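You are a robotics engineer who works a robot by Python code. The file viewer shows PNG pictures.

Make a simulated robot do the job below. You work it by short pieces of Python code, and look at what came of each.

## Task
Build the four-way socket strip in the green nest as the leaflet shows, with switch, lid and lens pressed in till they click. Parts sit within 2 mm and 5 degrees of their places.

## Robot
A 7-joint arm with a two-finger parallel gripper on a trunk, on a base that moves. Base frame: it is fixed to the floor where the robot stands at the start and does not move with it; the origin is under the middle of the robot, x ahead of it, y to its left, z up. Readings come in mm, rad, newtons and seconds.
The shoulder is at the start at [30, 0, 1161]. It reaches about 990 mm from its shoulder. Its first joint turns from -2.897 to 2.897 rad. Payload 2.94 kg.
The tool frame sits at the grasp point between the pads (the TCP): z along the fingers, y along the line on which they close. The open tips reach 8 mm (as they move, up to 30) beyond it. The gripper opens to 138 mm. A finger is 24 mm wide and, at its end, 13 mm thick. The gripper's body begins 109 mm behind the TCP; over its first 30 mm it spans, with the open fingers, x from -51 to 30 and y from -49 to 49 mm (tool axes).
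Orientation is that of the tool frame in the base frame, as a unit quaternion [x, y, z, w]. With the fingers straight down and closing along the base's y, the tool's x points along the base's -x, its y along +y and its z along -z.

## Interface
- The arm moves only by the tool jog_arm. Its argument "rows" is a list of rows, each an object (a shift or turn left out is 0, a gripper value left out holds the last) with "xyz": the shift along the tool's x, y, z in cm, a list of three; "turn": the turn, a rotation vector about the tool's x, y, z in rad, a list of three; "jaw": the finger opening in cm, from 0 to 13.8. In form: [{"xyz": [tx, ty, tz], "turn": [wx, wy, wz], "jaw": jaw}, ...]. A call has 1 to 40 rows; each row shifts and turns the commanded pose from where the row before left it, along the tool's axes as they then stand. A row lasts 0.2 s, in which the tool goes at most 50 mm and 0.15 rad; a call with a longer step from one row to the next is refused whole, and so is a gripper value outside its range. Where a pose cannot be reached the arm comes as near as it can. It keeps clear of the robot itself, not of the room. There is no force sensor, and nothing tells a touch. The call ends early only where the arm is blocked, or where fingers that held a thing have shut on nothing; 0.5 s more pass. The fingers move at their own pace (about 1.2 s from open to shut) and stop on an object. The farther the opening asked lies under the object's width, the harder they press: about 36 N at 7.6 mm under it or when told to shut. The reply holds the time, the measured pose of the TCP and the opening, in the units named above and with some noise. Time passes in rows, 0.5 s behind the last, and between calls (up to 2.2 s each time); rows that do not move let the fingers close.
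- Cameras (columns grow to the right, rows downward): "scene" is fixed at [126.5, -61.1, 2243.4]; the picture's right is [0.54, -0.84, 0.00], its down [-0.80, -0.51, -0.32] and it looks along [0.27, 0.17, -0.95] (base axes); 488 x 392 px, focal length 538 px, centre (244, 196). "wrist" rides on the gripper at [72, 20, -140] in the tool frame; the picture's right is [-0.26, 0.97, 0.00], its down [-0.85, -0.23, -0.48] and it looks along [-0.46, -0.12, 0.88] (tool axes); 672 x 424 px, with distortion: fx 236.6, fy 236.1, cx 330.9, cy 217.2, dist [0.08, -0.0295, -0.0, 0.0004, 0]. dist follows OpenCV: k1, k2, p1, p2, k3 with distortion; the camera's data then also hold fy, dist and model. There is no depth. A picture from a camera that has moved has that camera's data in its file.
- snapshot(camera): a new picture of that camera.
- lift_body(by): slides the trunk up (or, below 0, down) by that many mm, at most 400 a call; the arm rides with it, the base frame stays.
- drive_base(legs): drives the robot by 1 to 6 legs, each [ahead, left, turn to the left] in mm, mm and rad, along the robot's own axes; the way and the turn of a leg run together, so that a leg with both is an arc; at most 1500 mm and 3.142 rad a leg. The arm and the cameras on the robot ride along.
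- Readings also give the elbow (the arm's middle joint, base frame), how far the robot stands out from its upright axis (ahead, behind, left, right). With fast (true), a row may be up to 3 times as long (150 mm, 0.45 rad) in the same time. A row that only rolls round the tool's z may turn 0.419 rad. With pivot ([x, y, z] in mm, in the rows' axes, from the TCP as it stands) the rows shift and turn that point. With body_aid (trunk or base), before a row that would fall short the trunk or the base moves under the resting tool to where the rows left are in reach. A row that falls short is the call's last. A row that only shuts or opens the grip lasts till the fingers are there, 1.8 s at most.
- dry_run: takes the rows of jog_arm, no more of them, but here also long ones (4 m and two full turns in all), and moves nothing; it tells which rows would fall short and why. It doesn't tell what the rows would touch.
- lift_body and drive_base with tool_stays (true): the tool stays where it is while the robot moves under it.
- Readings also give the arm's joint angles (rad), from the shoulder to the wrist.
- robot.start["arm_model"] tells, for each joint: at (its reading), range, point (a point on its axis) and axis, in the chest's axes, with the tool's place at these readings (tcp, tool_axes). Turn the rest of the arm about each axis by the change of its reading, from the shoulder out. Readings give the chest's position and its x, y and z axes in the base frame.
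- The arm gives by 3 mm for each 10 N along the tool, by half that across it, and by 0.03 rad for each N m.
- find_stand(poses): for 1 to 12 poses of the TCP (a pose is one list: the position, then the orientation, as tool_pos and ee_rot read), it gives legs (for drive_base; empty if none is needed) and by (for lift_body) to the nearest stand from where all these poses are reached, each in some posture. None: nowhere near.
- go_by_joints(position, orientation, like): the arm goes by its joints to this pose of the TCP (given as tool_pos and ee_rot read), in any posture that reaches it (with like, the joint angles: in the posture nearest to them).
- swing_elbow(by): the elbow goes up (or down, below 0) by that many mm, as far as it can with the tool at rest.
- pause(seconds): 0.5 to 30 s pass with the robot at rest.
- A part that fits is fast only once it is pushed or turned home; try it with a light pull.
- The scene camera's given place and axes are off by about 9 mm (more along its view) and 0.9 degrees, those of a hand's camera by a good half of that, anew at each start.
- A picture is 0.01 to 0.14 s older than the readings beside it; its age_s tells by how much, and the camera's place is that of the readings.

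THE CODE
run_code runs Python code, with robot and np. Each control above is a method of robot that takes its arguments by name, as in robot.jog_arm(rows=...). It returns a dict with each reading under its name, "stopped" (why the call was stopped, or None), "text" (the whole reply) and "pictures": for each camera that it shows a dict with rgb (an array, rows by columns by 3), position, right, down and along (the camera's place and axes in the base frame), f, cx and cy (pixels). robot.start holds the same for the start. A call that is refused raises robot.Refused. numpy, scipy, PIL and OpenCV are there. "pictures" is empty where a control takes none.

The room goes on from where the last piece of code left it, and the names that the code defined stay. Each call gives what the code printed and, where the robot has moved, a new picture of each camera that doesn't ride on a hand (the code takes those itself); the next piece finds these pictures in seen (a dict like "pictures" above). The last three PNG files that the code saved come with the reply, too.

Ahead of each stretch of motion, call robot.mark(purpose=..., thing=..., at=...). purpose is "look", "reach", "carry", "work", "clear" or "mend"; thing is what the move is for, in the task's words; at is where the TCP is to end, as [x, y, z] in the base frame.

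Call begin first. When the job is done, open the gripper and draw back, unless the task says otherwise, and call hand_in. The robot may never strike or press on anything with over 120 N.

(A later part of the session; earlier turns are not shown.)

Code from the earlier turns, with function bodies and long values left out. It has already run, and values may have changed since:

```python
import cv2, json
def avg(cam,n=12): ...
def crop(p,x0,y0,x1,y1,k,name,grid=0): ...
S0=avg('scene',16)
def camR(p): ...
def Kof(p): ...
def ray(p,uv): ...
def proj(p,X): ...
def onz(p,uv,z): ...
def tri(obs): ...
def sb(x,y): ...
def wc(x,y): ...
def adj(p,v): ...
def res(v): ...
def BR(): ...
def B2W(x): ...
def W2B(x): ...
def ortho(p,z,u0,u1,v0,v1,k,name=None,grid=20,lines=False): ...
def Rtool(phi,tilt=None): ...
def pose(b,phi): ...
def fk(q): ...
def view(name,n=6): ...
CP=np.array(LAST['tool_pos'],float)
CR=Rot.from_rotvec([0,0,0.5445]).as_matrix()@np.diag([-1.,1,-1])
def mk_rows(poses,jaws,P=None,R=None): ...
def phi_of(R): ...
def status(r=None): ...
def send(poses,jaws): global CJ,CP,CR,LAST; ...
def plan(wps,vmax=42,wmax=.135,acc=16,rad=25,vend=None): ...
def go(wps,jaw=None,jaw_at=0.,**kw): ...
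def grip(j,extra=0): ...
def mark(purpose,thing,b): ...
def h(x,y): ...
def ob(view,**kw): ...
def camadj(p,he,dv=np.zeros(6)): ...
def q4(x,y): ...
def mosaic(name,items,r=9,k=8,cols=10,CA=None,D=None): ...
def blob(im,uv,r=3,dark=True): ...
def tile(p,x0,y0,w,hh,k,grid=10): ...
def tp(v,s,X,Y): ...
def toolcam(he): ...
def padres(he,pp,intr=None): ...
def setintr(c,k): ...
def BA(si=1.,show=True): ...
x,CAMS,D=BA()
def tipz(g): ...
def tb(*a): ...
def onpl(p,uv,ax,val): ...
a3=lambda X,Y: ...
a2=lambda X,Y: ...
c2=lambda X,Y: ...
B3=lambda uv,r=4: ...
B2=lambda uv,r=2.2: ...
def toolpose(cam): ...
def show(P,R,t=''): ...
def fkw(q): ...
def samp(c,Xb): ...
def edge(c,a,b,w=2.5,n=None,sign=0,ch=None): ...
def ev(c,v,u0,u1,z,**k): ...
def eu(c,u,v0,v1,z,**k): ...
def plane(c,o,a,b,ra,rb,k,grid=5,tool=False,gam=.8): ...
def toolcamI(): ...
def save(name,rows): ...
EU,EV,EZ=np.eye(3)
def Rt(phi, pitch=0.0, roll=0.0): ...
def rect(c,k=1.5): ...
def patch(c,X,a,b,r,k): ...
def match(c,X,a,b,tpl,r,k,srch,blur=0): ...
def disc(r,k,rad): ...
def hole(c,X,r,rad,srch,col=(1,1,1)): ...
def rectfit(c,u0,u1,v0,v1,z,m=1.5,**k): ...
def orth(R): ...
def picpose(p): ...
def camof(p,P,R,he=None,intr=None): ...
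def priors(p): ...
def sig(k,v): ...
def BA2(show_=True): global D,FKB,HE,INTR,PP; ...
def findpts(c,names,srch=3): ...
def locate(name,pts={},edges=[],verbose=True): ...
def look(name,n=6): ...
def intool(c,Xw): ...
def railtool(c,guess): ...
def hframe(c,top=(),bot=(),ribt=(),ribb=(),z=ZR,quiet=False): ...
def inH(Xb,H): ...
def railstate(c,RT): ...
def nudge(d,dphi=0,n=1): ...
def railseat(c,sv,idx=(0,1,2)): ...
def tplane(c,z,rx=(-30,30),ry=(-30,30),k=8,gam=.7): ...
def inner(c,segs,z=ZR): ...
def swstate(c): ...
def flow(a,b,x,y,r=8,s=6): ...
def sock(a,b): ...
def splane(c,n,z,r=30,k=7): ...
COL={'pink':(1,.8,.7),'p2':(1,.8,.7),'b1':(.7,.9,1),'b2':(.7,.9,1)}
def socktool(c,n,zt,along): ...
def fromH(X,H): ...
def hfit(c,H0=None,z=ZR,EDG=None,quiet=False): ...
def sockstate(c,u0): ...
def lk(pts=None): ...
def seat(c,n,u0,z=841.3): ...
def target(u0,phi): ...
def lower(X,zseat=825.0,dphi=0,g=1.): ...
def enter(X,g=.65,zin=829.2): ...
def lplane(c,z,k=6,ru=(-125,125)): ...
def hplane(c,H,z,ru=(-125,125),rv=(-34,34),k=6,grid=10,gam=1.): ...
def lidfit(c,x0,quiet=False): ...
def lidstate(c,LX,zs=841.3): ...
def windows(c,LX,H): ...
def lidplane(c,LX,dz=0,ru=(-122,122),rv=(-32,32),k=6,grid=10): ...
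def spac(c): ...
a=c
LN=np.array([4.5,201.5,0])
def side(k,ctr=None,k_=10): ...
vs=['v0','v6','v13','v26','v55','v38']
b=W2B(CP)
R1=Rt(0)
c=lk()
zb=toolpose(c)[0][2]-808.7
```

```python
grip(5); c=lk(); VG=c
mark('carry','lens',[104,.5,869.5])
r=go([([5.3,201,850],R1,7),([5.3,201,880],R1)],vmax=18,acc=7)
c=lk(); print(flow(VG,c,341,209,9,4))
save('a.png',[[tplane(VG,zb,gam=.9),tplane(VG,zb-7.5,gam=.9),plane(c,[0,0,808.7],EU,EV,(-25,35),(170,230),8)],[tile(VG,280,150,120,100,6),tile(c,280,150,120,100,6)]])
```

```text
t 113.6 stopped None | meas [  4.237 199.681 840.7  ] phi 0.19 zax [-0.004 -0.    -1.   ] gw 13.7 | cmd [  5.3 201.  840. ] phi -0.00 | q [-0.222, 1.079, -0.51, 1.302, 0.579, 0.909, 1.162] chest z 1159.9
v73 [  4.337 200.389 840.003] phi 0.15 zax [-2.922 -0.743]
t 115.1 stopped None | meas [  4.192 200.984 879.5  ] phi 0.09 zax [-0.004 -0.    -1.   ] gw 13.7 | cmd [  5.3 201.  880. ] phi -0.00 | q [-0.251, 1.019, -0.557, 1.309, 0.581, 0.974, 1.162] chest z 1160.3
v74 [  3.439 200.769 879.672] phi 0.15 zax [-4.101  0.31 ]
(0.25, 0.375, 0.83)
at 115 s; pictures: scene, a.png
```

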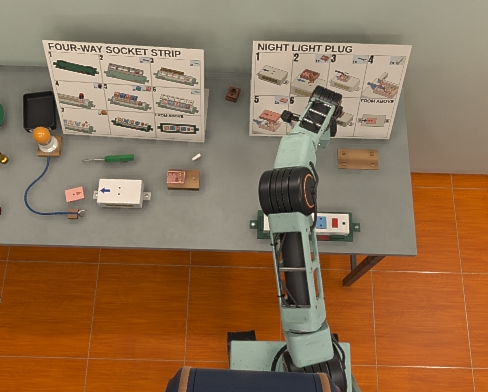

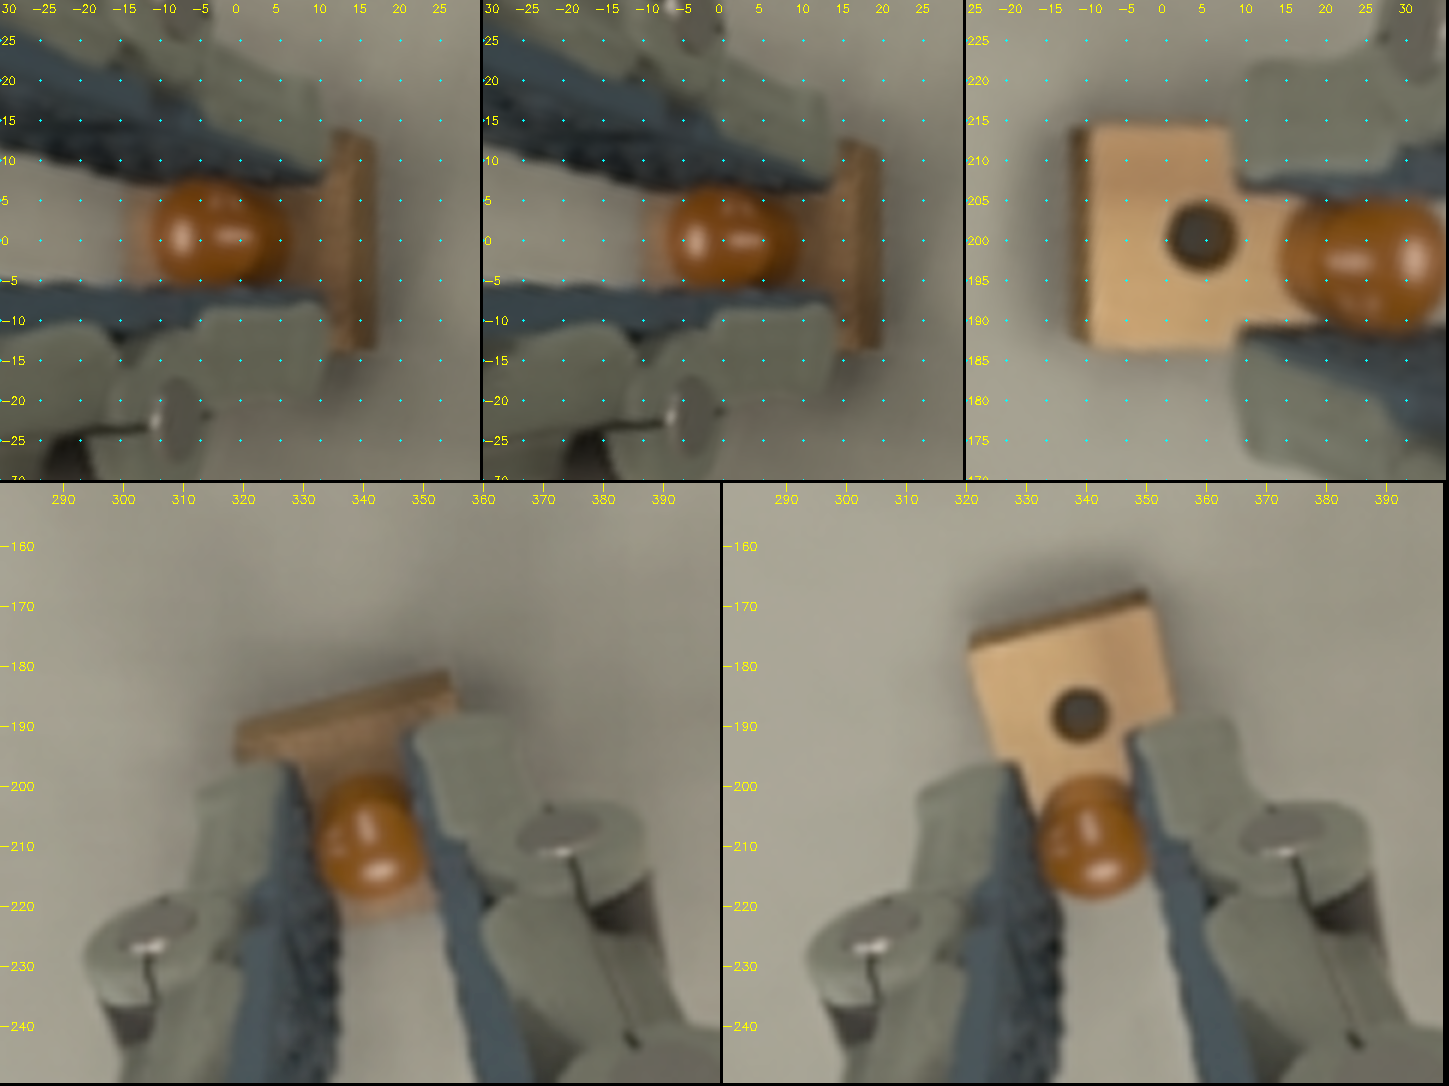

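```python
r=go([([15,180,908],R1),([105.4,.8,908],R1),([105.4,.8,895],R1,8)],vmax=36,acc=11)
c=lk(); VH=c; ZL=838.2; LT=np.array([-.3,0,31.2])
def lensstate(c,see=False):
    P,R=toolpose(c); e=[ev(c,27.3,60,74,ZL,sign=-1),ev(c,-26.7,60,74,ZL,sign=1),ev(c,27.3,76,90,ZL,sign=-1),ev(c,-26.7,76,90,ZL,sign=1)]
    hs=np.array([onpl(c,hole(c,[u,.5+9.5*s,841.2],4,2.4,3,COL[n])[0],2,841.2)[0] for n,u in (('b2',40),('pink',-2)) for s in (1,-1)])
    print('lid v %.2f %.2f width %.2f'%((e[0]+e[1])/2,(e[2]+e[3])/2,e[2]-e[3]),'b2',hs[:2].mean(0)[:2],'pink',hs[2:].mean(0)[:2],'cap bottom',W2B(P+R@LT))
    if see: print('hole',rectfit(c,100.3,108.7,-3.7,4.7,ZL))
    return hs[:2].mean(0),(e[2]+e[3])/2,W2B(P+R@LT)
s0=lensstate(c,True)
save('a.png',[plane(c,[0,0,ZL],EU,EV,(0,140),(-35,35),10)])
```

```text
t 117.8 stopped None | meas [103.507   0.27  893.6  ] phi 0.09 zax [-0.004 -0.    -1.   ] gw 13.7 | cmd [105.4   0.8 895. ] phi -0.00 | q [-0.124, 0.628, -0.557, 2.054, 0.574, 0.616, 0.752] chest z 1160.3
v75 [103.57   -0.056 894.166] phi 0.11 zax [-3.816 -0.251]
lid v 0.18 0.25 width 54.24 b2 [39.471  0.499] pink [-2.69  -0.058] cap bottom [103.751  -0.063 862.965]
hole (99.82, 107.06, -3.76, 4.0)
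at 118 s; pictures: scene, a.png
```

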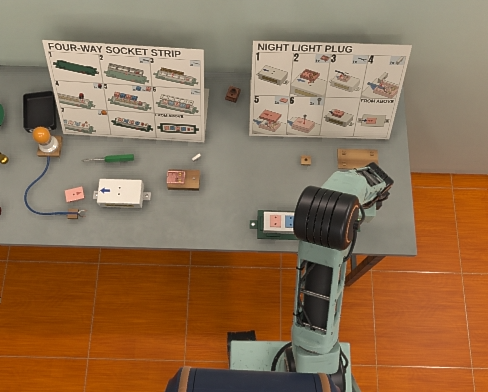

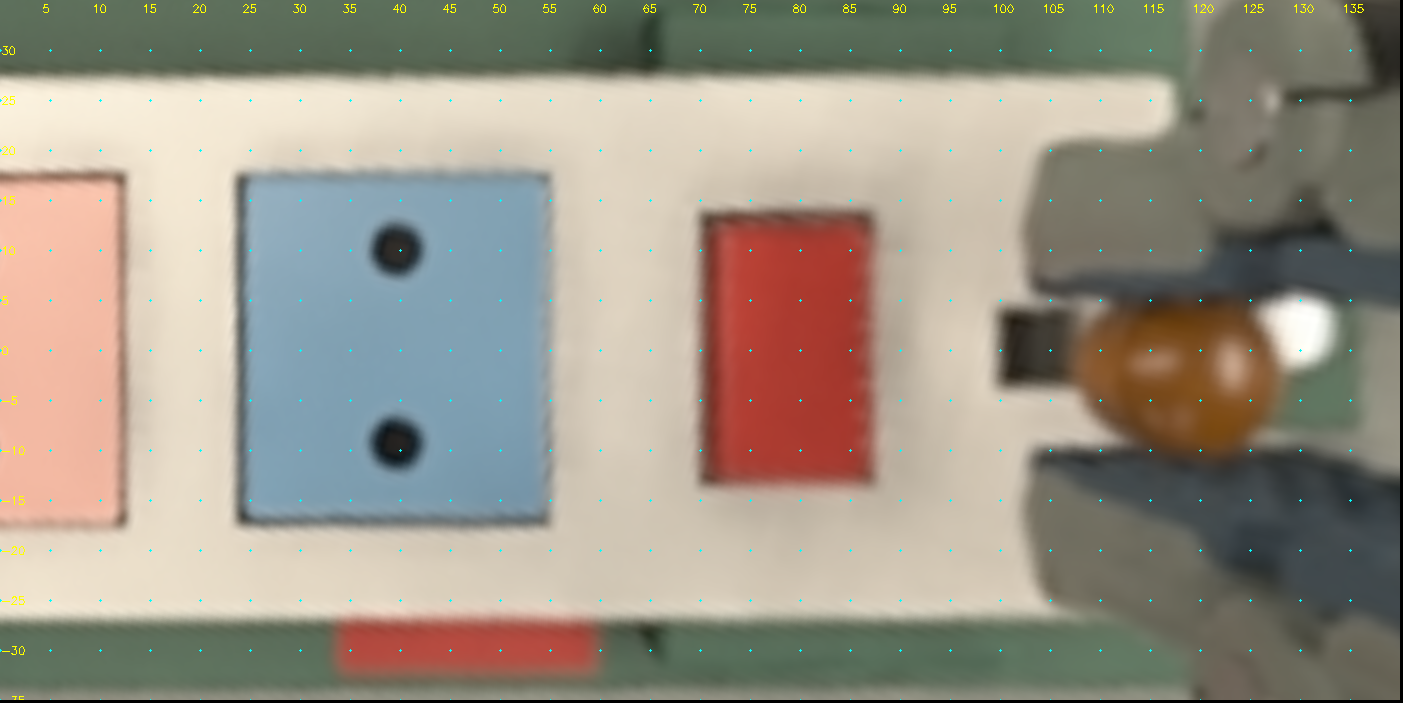

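```python
def lensoff(c):
    b2,v,cap=lensstate(c); o=cap-[b2[0]+64.3,v-.05,ZL]; print('off',o,'in grip',flow(VH,c,341,210,6,4)); return o
r=go([([105.4,.9,878],R1)],vmax=7,acc=3.5); c=lk(); o=lensoff(c)
```

```text
t 119.2 stopped None | meas [105.408   0.544 877.2  ] phi 0.09 zax [-0.004 -0.    -1.   ] gw 13.7 | cmd [105.4   0.9 878. ] phi -0.00 | q [-0.096, 0.663, -0.525, 2.051, 0.602, 0.583, 0.726] chest z 1160.3
v76 [104.944   0.724 877.654] phi 0.12 zax [-4.42   0.423]
lid v 0.66 0.68 width 54.07 b2 [39.689  0.927] pink [-2.416  0.348] cap bottom [105.106   0.738 846.453]
off [1.116 0.103 8.253] in grip (0.0, 0.0, 1.0)
at 119 s; pictures: scene
```

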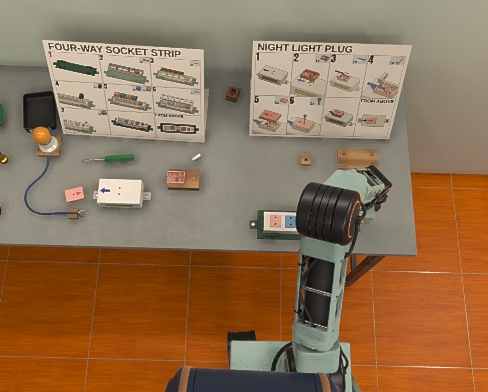

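```python
nudge([-.8,0,-.5]); c=lk(); o=lensoff(c)
if np.abs(o[:2]).max()<.55:
    b=W2B(CP); send([(B2W(b+[-.3*o[0],-.3*o[1],-f]),CR) for f in (1.2,2.8,4.2)],[None]*3); c=lk(); o=lensoff(c)
save('a.png',[tile(c,280,150,120,100,6)])
```

```text
t 119.8 stopped None | meas [103.309   1.315 877.2  ] phi 0.19 zax [-0.005  0.001 -1.   ] gw 13.7 | cmd [104.6   0.9 877.5] phi -0.00 | q [-0.099, 0.665, -0.527, 2.049, 0.602, 0.585, 0.731] chest z 1160.3
v77 [104.03    1.049 877.413] phi 0.18 zax [-3.361 -0.383]
lid v -0.17 -0.11 width 54.06 b2 [40.204  0.107] pink [-1.841 -0.483] cap bottom [104.225   1.038 846.212]
off [-0.278  1.198  8.012] in grip (0.0, 0.0, 1.0)
at 120 s; pictures: scene, a.png
```

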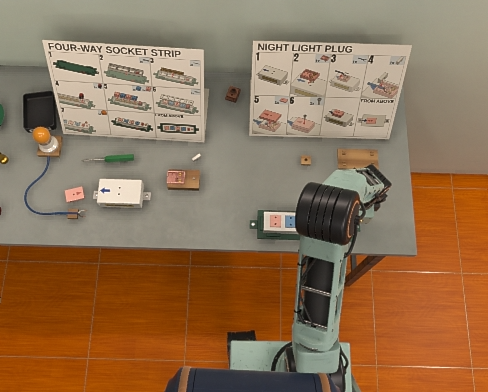

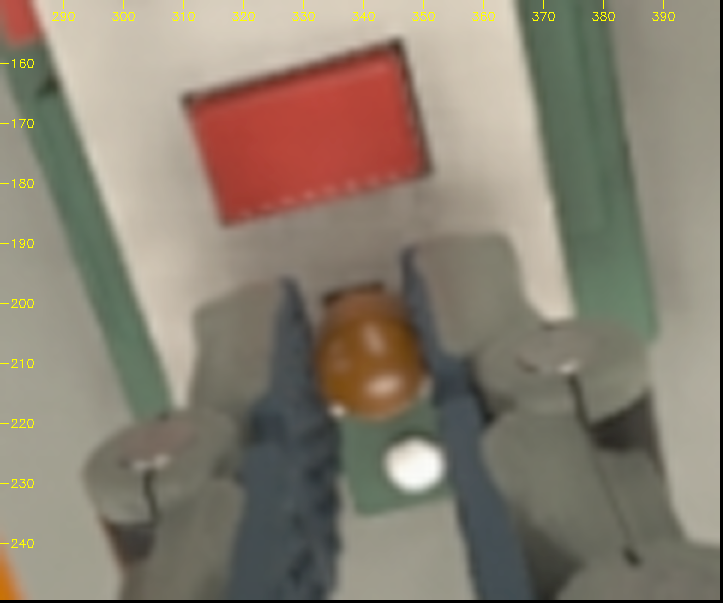

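```python
nudge([.1,-.7,-.8]); c=lk(); o=lensoff(c)
if np.abs(o[:2]).max()<.6:
    b=W2B(CP); send([(B2W(b+[-.3*o[0],-.3*o[1],-f]),CR) for f in (1.2,2.6,3.8)],[None]*3); c=lk(); o=lensoff(c)
save('a.png',[tile(c,280,150,120,100,6)])
```

```text
t 120.2 stopped None | meas [104.115   1.305 876.5  ] phi 0.19 zax [-0.004 -0.    -1.   ] gw 13.7 | cmd [104.7   0.2 876.7] phi -0.00 | q [-0.098, 0.665, -0.524, 2.053, 0.604, 0.581, 0.726] chest z 1160.3
v78 [103.67    0.638 876.539] phi 0.20 zax [-3.828 -1.03 ]
lid v 0.59 0.65 width 54.02 b2 [39.66   0.877] pink [-2.383  0.244] cap bottom [103.85    0.607 845.338]
off [-0.11   0.007  7.138] in grip (0.0, 0.0, 1.0)
t 121.0 stopped None | meas [103.953   0.24  874.   ] phi 0.29 zax [-0.003  0.001 -1.   ] gw 13.7 | cmd [104.733   0.198 872.9  ] phi -0.00 | q [-0.091, 0.67, -0.517, 2.054, 0.611, 0.571, 0.719] chest z 1160.3
v79 [104.173  -0.22  873.402] phi 0.20 zax [-3.077  0.718]
lid v 0.37 0.37 width 54.21 b2 [40.334  0.336] pink [-1.814  0.126] cap bottom [104.377  -0.196 842.202]
off [-0.257 -0.511  4.002] in grip (0.0, 0.0, 1.0)
at 121 s; pictures: scene, a.png
```

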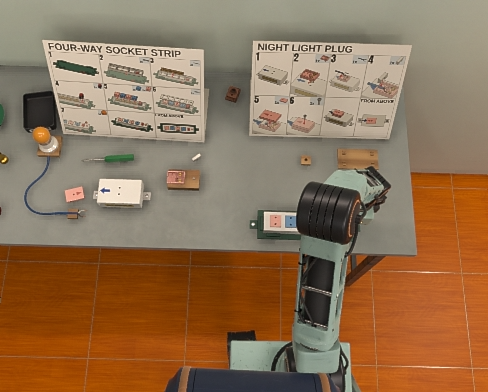

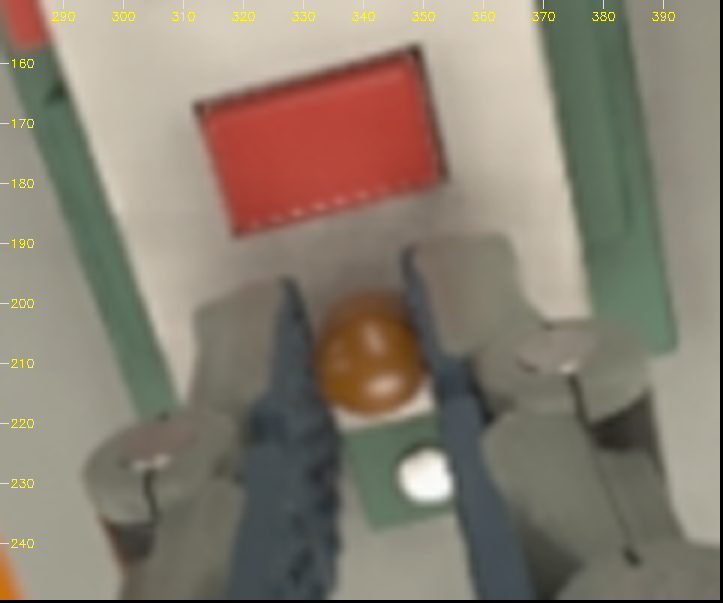

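```python
mark('work','lens',[104.3,.4,869.4])
nudge([.15,.3,-3],n=2); c=lk(); o=lensoff(c)
save('a.png',[tile(c,280,150,120,100,6)])
```

```text
t 121.7 stopped None | meas [104.288   1.203 870.2  ] phi 0.29 zax [-0.005  0.001 -1.   ] gw 13.7 | cmd [104.883   0.498 869.9  ] phi -0.00 | q [-0.084, 0.677, -0.51, 2.053, 0.616, 0.567, 0.714] chest z 1160.4
v80 [104.476   0.516 870.486] phi 0.21 zax [-4.554  0.004]
lid v 0.82 0.81 width 54.06 b2 [40.419  0.783] pink [-1.654  0.599] cap bottom [104.634   0.517 839.285]
off [-0.085 -0.243  1.085] in grip (0.0, 0.0, 1.0)
at 122 s; pictures: scene, a.png
```

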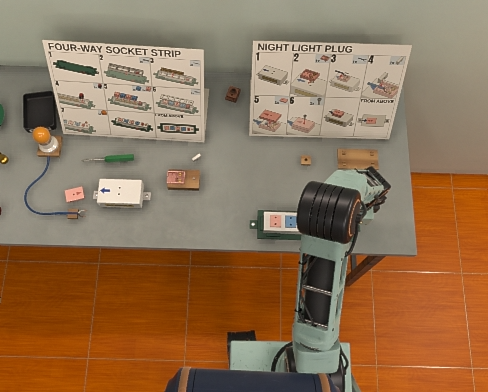

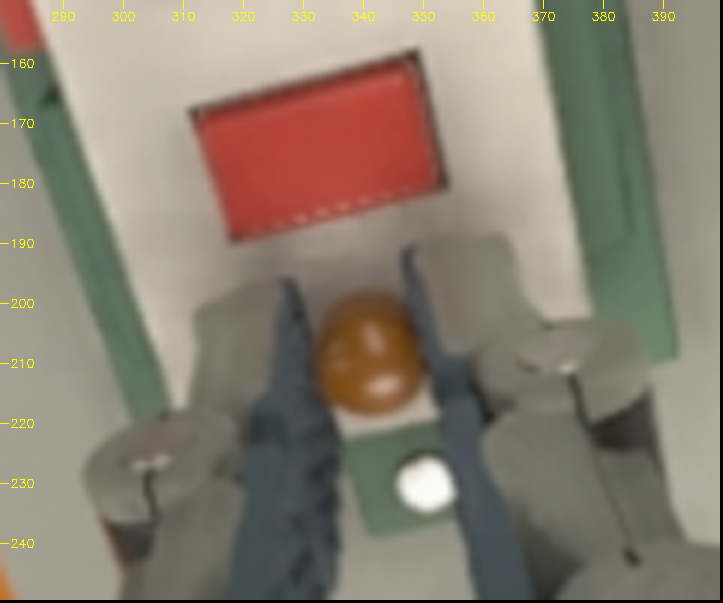

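```python
b=W2B(CP); r=go([([b[0],b[1],863.6],CR)],vmax=2.5,acc=2.5); c=lk(); o=lensoff(c); VP=c
save('a.png',[tile(c,280,150,120,100,6)])
```

```text
t 122.5 stopped None | meas [104.029  -0.617 870.3  ] phi 0.19 zax [-0.005  0.004 -1.   ] gw 13.7 | cmd [104.883   0.498 863.6  ] phi -0.00 | q [-0.082, 0.681, -0.506, 2.049, 0.618, 0.564, 0.712] chest z 1161.3
v81 [104.544   0.214 869.638] phi 0.20 zax [-4.372  3.07 ]
lid v 0.36 0.34 width 53.97 b2 [40.798  0.284] pink [-1.206  0.072] cap bottom [104.707   0.311 838.437]
off [-0.39   0.016  0.237] in grip (0.0, 0.0, 0.99)
at 123 s; pictures: scene, a.png
```

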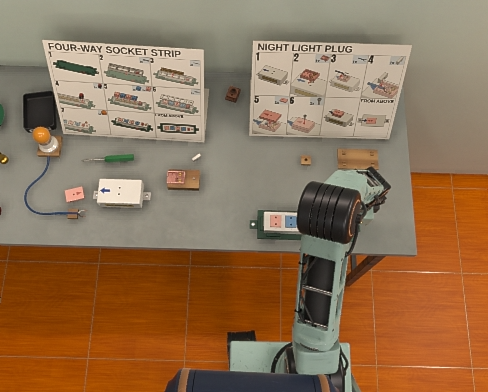

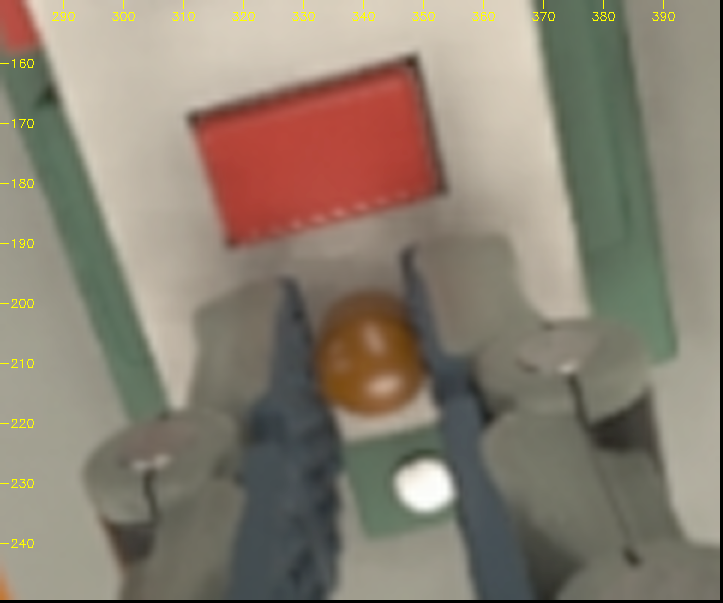

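```python
b=W2B(CP); r=go([([b[0],b[1],872.8],CR)],vmax=4,acc=3); c=lk(); o=lensoff(c); a=VP
print('rocker corners',flow(a,c,313,169,4,4),flow(a,c,348,160,4,4),flow(a,c,318,189,4,4),'lens',flow(a,c,341,210,6,4),'nest screw',flow(a,c,350,230,5,4),'nest corner',flow(a,c,391,208,4,4))
save('a.png',[[tile(a,280,150,120,100,6),tile(c,280,150,120,100,6)]])
```

```text
t 123.6 stopped None | meas [103.142   0.833 871.   ] phi 0.19 zax [-0.003  0.001 -1.   ] gw 13.7 | cmd [104.883   0.498 872.8  ] phi -0.00 | q [-0.087, 0.675, -0.511, 2.053, 0.613, 0.567, 0.717] chest z 1160.4
v82 [103.852   0.445 871.004] phi 0.19 zax [-3.119  0.306]
lid v 0.43 0.45 width 54.34 b2 [40.218  0.376] pink [-2.005  0.179] cap bottom [104.055   0.456 839.803]
off [-0.463  0.056  1.603] in grip (0.0, 0.0, 1.0)
rocker corners (-0.125, 0.0, 1.0) (0.0, 0.0, 1.0) (0.0, -0.125, 1.0) lens (0.0, 0.0, 1.0) nest screw (0.0, -0.5, 0.99) nest corner (0.0, -0.375, 1.0)
at 124 s; pictures: scene, a.png
```

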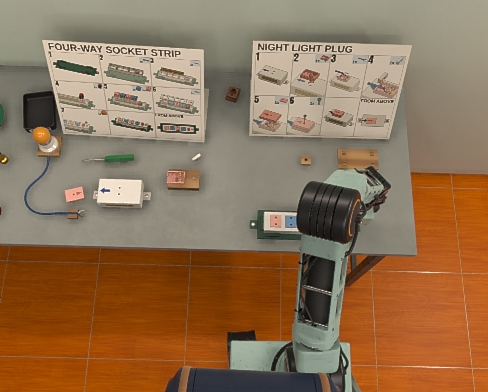

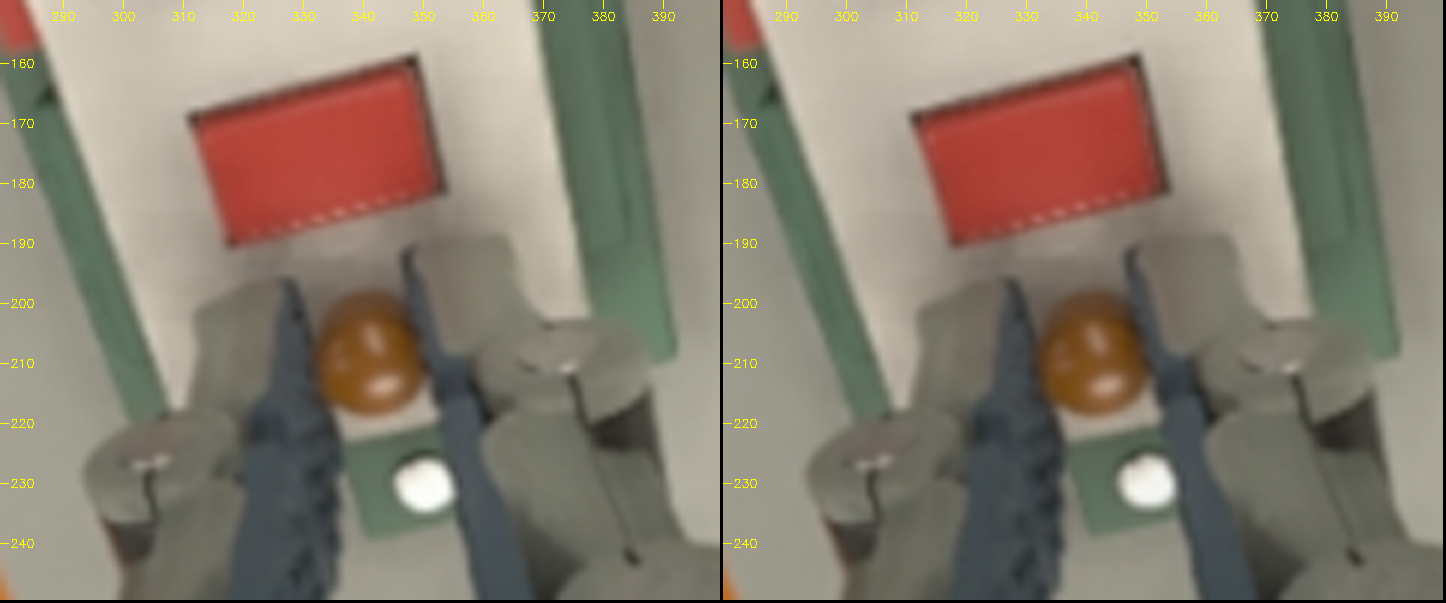

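```python
for k in (CAMS['v79'],CAMS['v80'],VP,c):
    q=dict(VP); q['f32']=k['f32']
    lw=np.mean([ev(q,27.3,u0,u1,ZL,sign=-1)-ev(q,-26.7,u0,u1,ZL,sign=1) for u0,u1 in((5,25),(60,74),(76,90))]); nw=np.mean([ev(q,42,u0,u1,807.6)-ev(q,-42,u0,u1,807.6) for u0,u1 in((0,15),(15,30),(115,128))])
    print('lid width %.2f nest width %.2f'%(lw,nw))
```

```text
lid width 52.97 nest width 81.93
lid width 53.77 nest width 83.00
lid width 53.97 nest width 83.26
lid width 53.88 nest width 82.93
at 124 s; pictures: none, as the robot has not moved
```

```python
nudge([0,0,2.2],n=2); c=lk(); a=VP
print('rocker corners',flow(a,c,313,169,4,4),flow(a,c,348,160,4,4),flow(a,c,318,189,4,4),'lens',flow(a,c,341,210,6,4),'nest screw',flow(a,c,350,230,5,4),'nest corner',flow(a,c,391,208,4,4))
q=dict(VP); q['f32']=c['f32']
print([ev(q,27.3,u0,u1,ZL,sign=-1)-ev(q,-26.7,u0,u1,ZL,sign=1) for u0,u1 in((5,25),(60,74),(76,90))],[ev(q,42,u0,u1,807.6)-ev(q,-42,u0,u1,807.6) for u0,u1 in((0,15),(15,30),(115,128))])
```

```text
t 124.5 stopped None | meas [104.211   0.088 873.4  ] phi 0.19 zax [ 0.  0. -1.] gw 13.7 | cmd [104.883   0.498 875.   ] phi -0.00 | q [-0.093, 0.67, -0.517, 2.053, 0.609, 0.572, 0.723] chest z 1160.6
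v83 [104.383   0.437 873.282] phi 0.19 zax [-1.236  0.191]
rocker corners (0.0, -0.125, 1.0) (-0.125, -0.125, 1.0) (0.0, -0.25, 1.0) lens (0.0, 0.0, 1.0) nest screw (-0.5, -1.75, 1.0) nest corner (-1.0, -1.5, 0.98)
[53.480000000000004, 53.81, 53.8] [81.91, 81.9, 81.96000000000001]
at 124 s; pictures: scene
```

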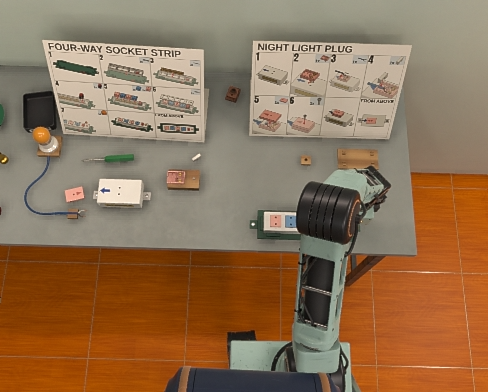

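```python
b=W2B(CP)
send([(B2W([b[0]-.1,b[1],z]),CR) for z in (873,870.5,868.8)],[None]*3)
mark('clear','lens',[70,-150,965])
grip(30)
r=go([([b[0],b[1],915],CR),([70,-150,965],CR)],jaw=60,jaw_at=1.,vmax=34,acc=11)
c=lk(); VF=c
print('lid',[ev(c,27.3,a,b_,ZL,sign=-1) for a,b_ in((-110,-80),(-20,20),(60,90))],[ev(c,-26.7,a,b_,ZL,sign=1) for a,b_ in((-110,-80),(-20,20),(60,90))],eu(c,-118,-20,20,ZL,sign=1),eu(c,118,-24,-10,ZL,sign=-1))
print('nest',[ev(c,-42,a,b_,807.6) for a,b_ in((-130,-115),(-20,20))],eu(c,-134,-38,-25,807.6),eu(c,134,-38,-25,807.6),rectfit(c,35,65,-39.5,-30.2,807.5))
crop(c,0,0,672,424,2,'a.png')
save('b.png',[plane(c,[0,0,ZL],EU,EV,(-140,140),(-55,40),5.3,10,gam=1),plane(c,[0,0,841.2],EU,EV,(-140,140),(-35,35),5.3,10,gam=1),plane(c,[0,-26.7,0],EU,EZ,(-140,140),(785,850),5.3,10)])
```

```text
t 125.2 stopped None | meas [103.664  -0.054 870.2  ] phi 0.19 zax [-0.002  0.003 -1.   ] gw 13.7 | cmd [104.783   0.498 868.8  ] phi -0.00 | q [-0.084, 0.679, -0.508, 2.049, 0.614, 0.565, 0.716] chest z 1160.8
t 126.0 stopped None | meas [103.694   0.392 869.8  ] phi 0.19 zax [ 0.001  0.003 -1.   ] gw 30.0 | cmd [104.783   0.498 868.8  ] phi -0.00 | q [-0.084, 0.679, -0.508, 2.051, 0.616, 0.564, 0.716] chest z 1160.6
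t 128.3 stopped None | meas [  69.884 -151.092  965.3  ] phi 0.34 zax [-0.004  0.002 -1.   ] gw 60.5 | cmd [  70. -150.  965.] phi -0.00 | q [-0.408, 0.106, -0.836, 2.52, 0.157, 0.552, 1.021] chest z 1160.6
v84 [  71.089 -150.352  965.119] phi 0.22 zax [-1.607  4.273]
lid [26.62, 28.2, 28.4] [-24.06, -25.49, -25.3] -120.34 118.86
nest [-39.66, -43.42] -134.19 134.55 (35.02, 65.54, -39.82, -29.41)
at 128 s; pictures: scene, a.png, b.png
```

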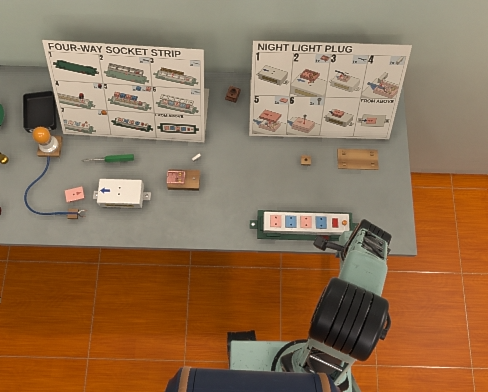

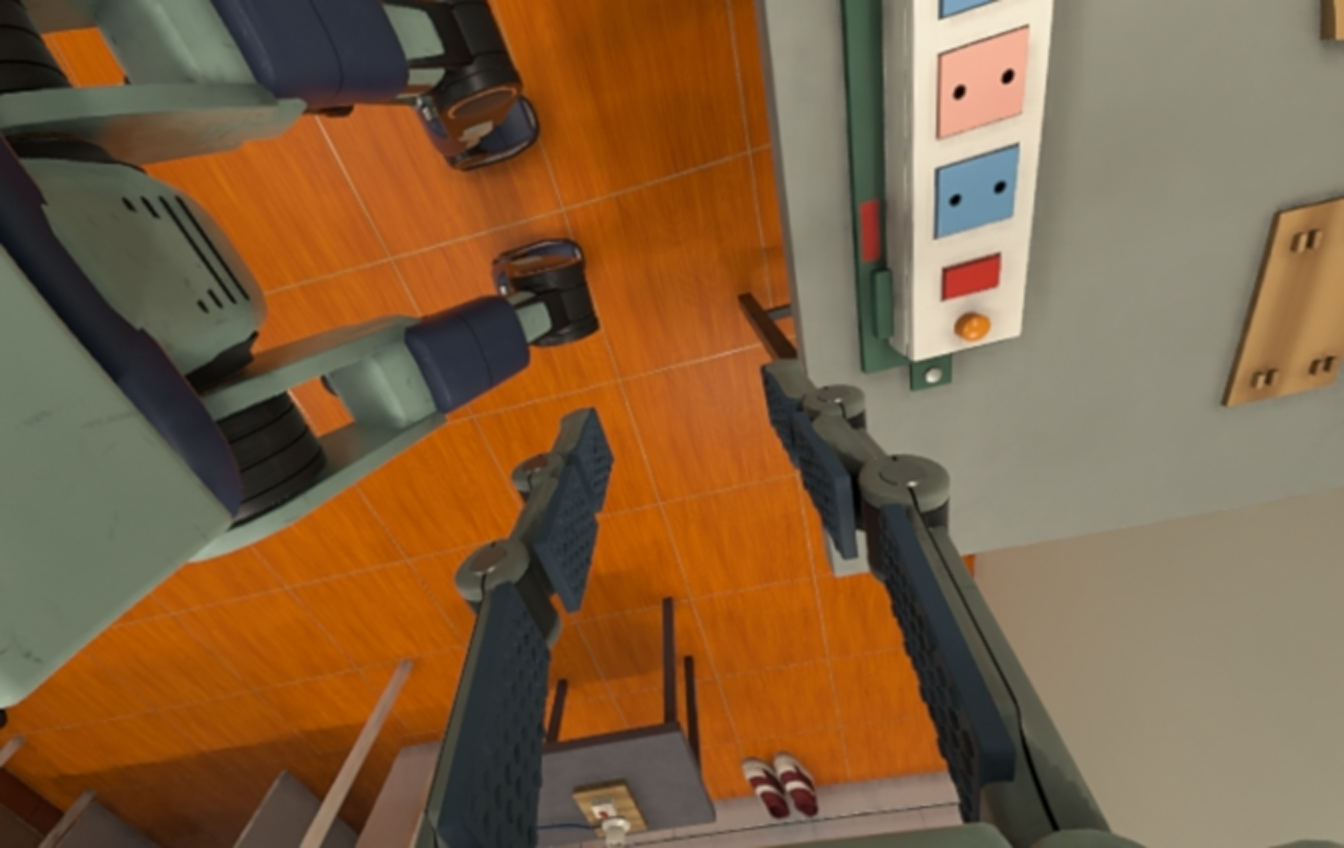

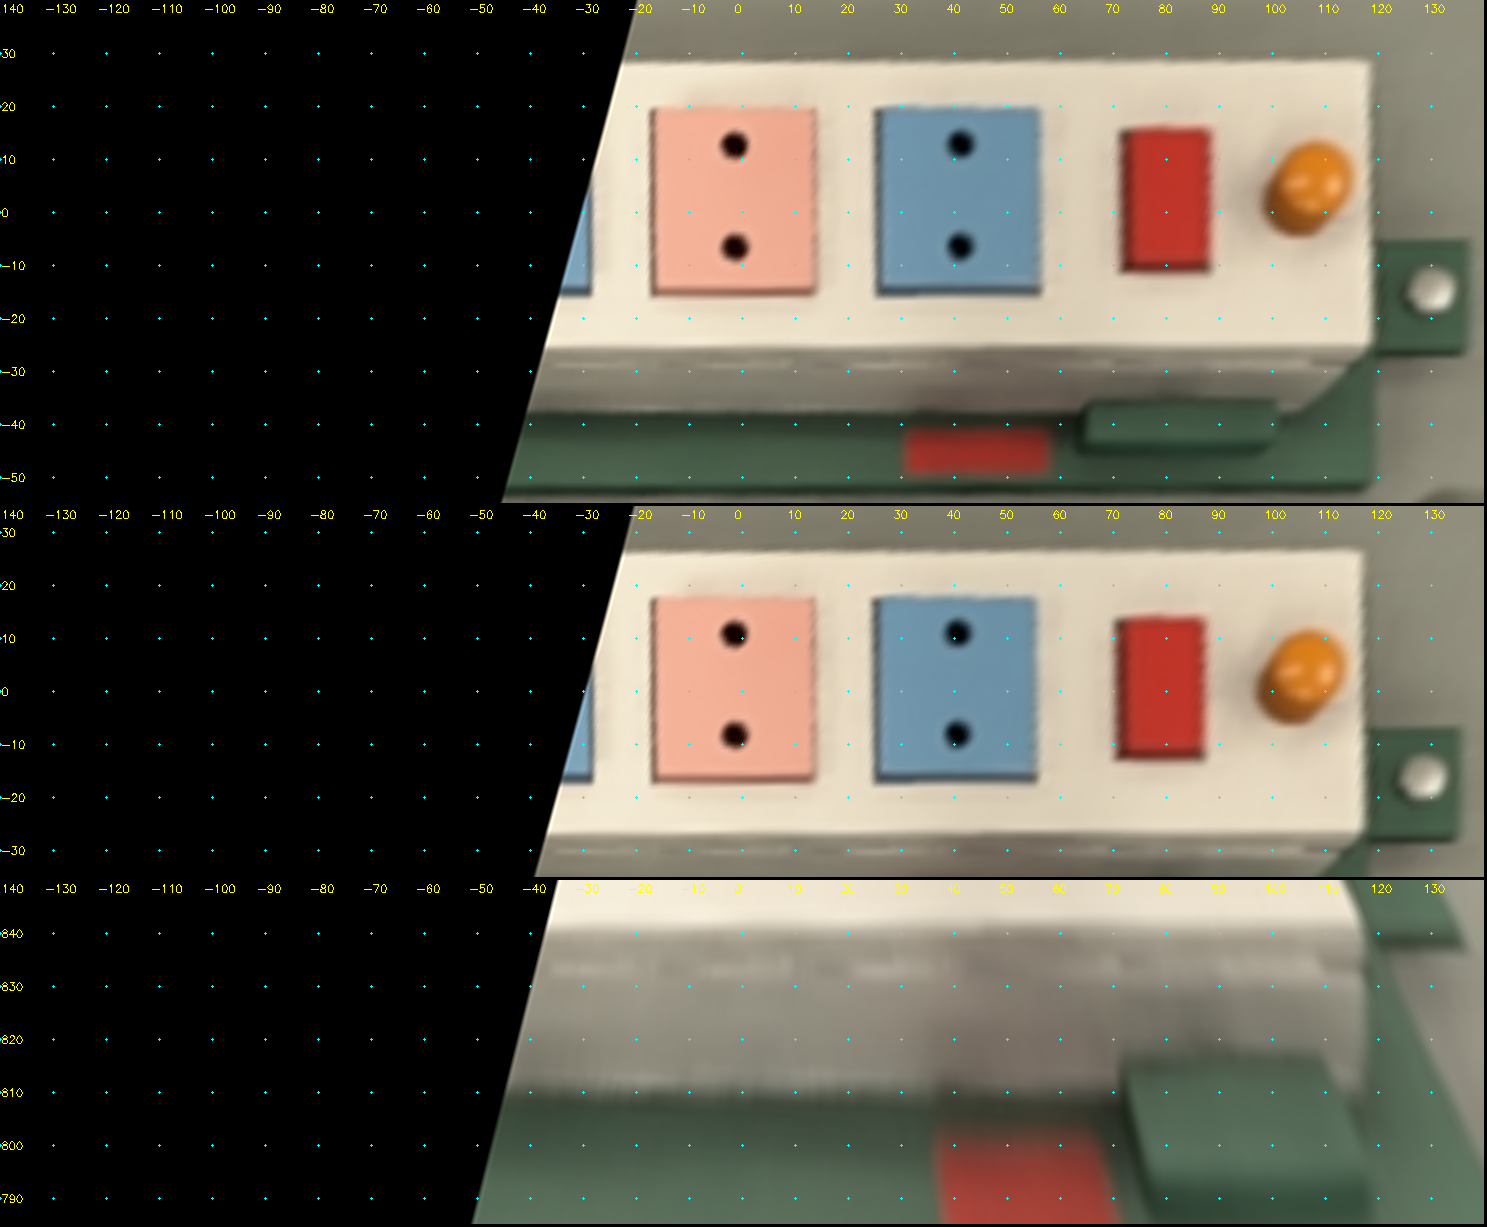

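```python
for v in ('v75','v81','v83'):
    k=CAMS[v]; print(v,'lid minus nest v',[round((ev(k,27.3,a,b_,ZL,sign=-1)+ev(k,-26.7,a,b_,ZL,sign=1))/2-(ev(k,42,0,30,807.6)+ev(k,-42,0,30,807.6))/2,2) for a,b_ in((5,25),(76,90))])
S1=avg('scene',10)
d=np.clip(np.abs(S1['f32']/S1['f32'][60:200].mean()-S0['f32']/S0['f32'][60:200].mean())*400,0,255).astype(np.uint8)
save('a.png',[cv2.resize(i[70:260,0:430],None,fx=3.3,fy=3.3,interpolation=cv2.INTER_CUBIC) for i in (S1['rgb'],d)])
```

```text
v75 lid minus nest v [-0.03, 0.1]
v81 lid minus nest v [-0.12, 0.0]
v83 lid minus nest v [-0.1, 0.07]
at 128 s; pictures: a.png
```

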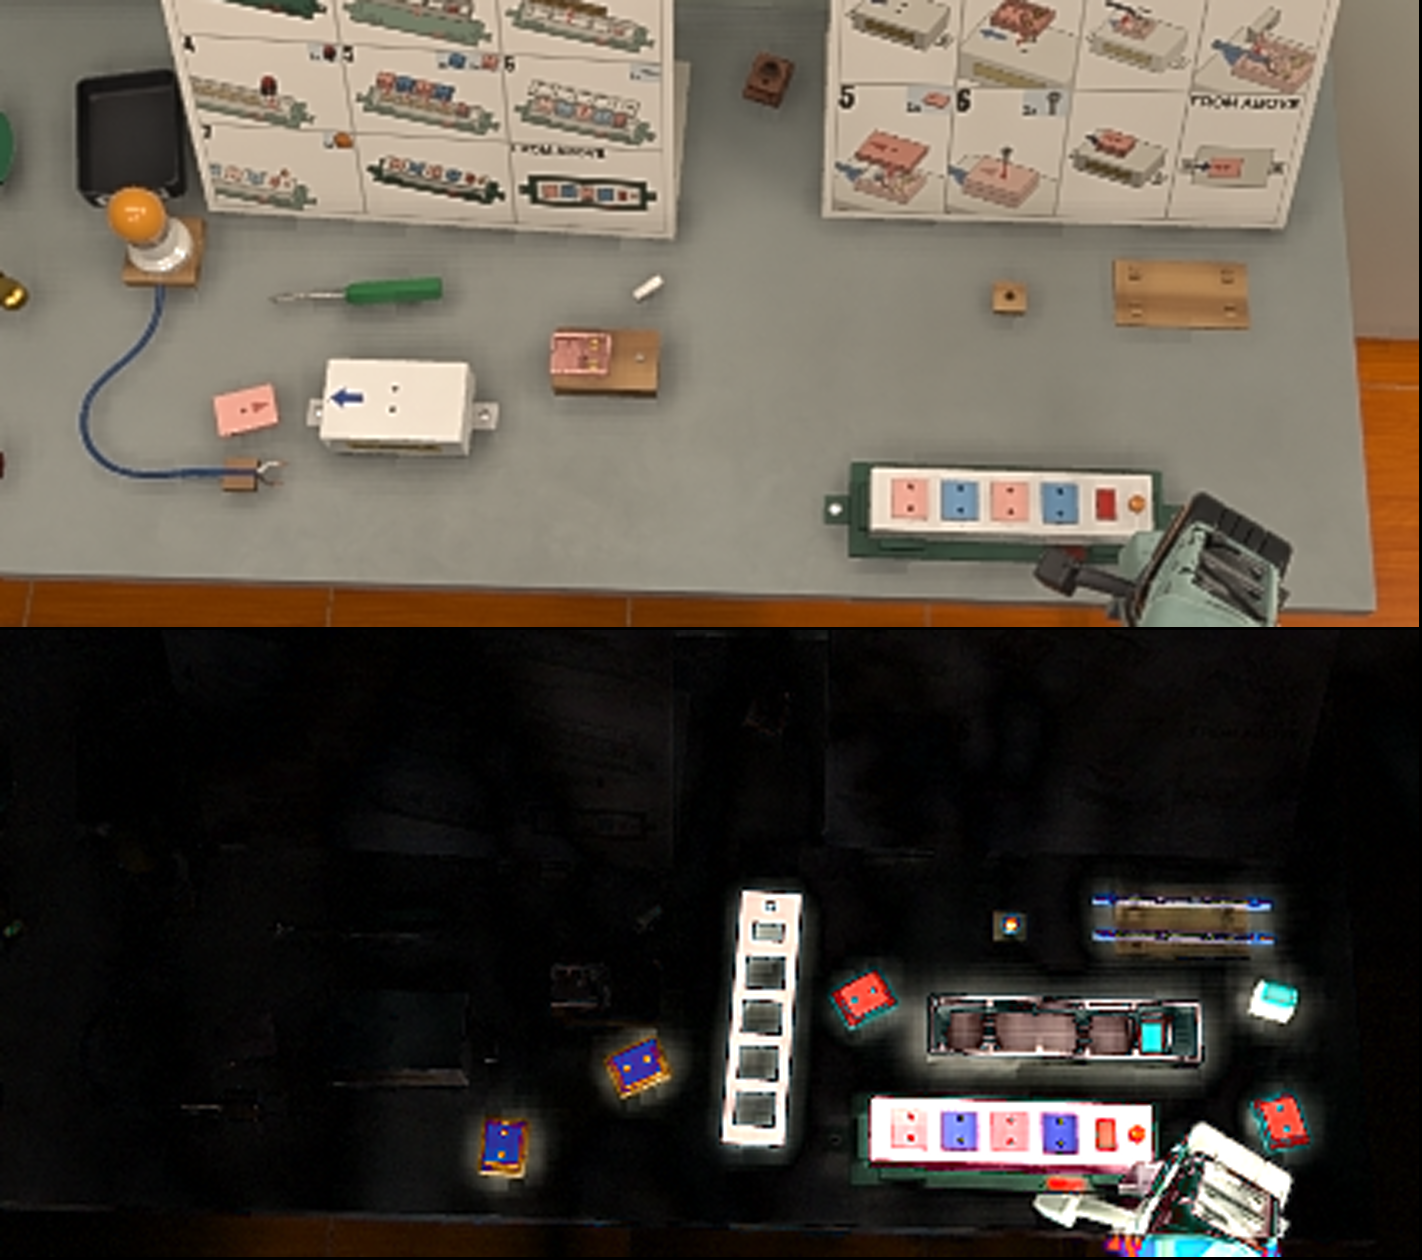

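Request:
hand_in()

```text
Handed in.
```

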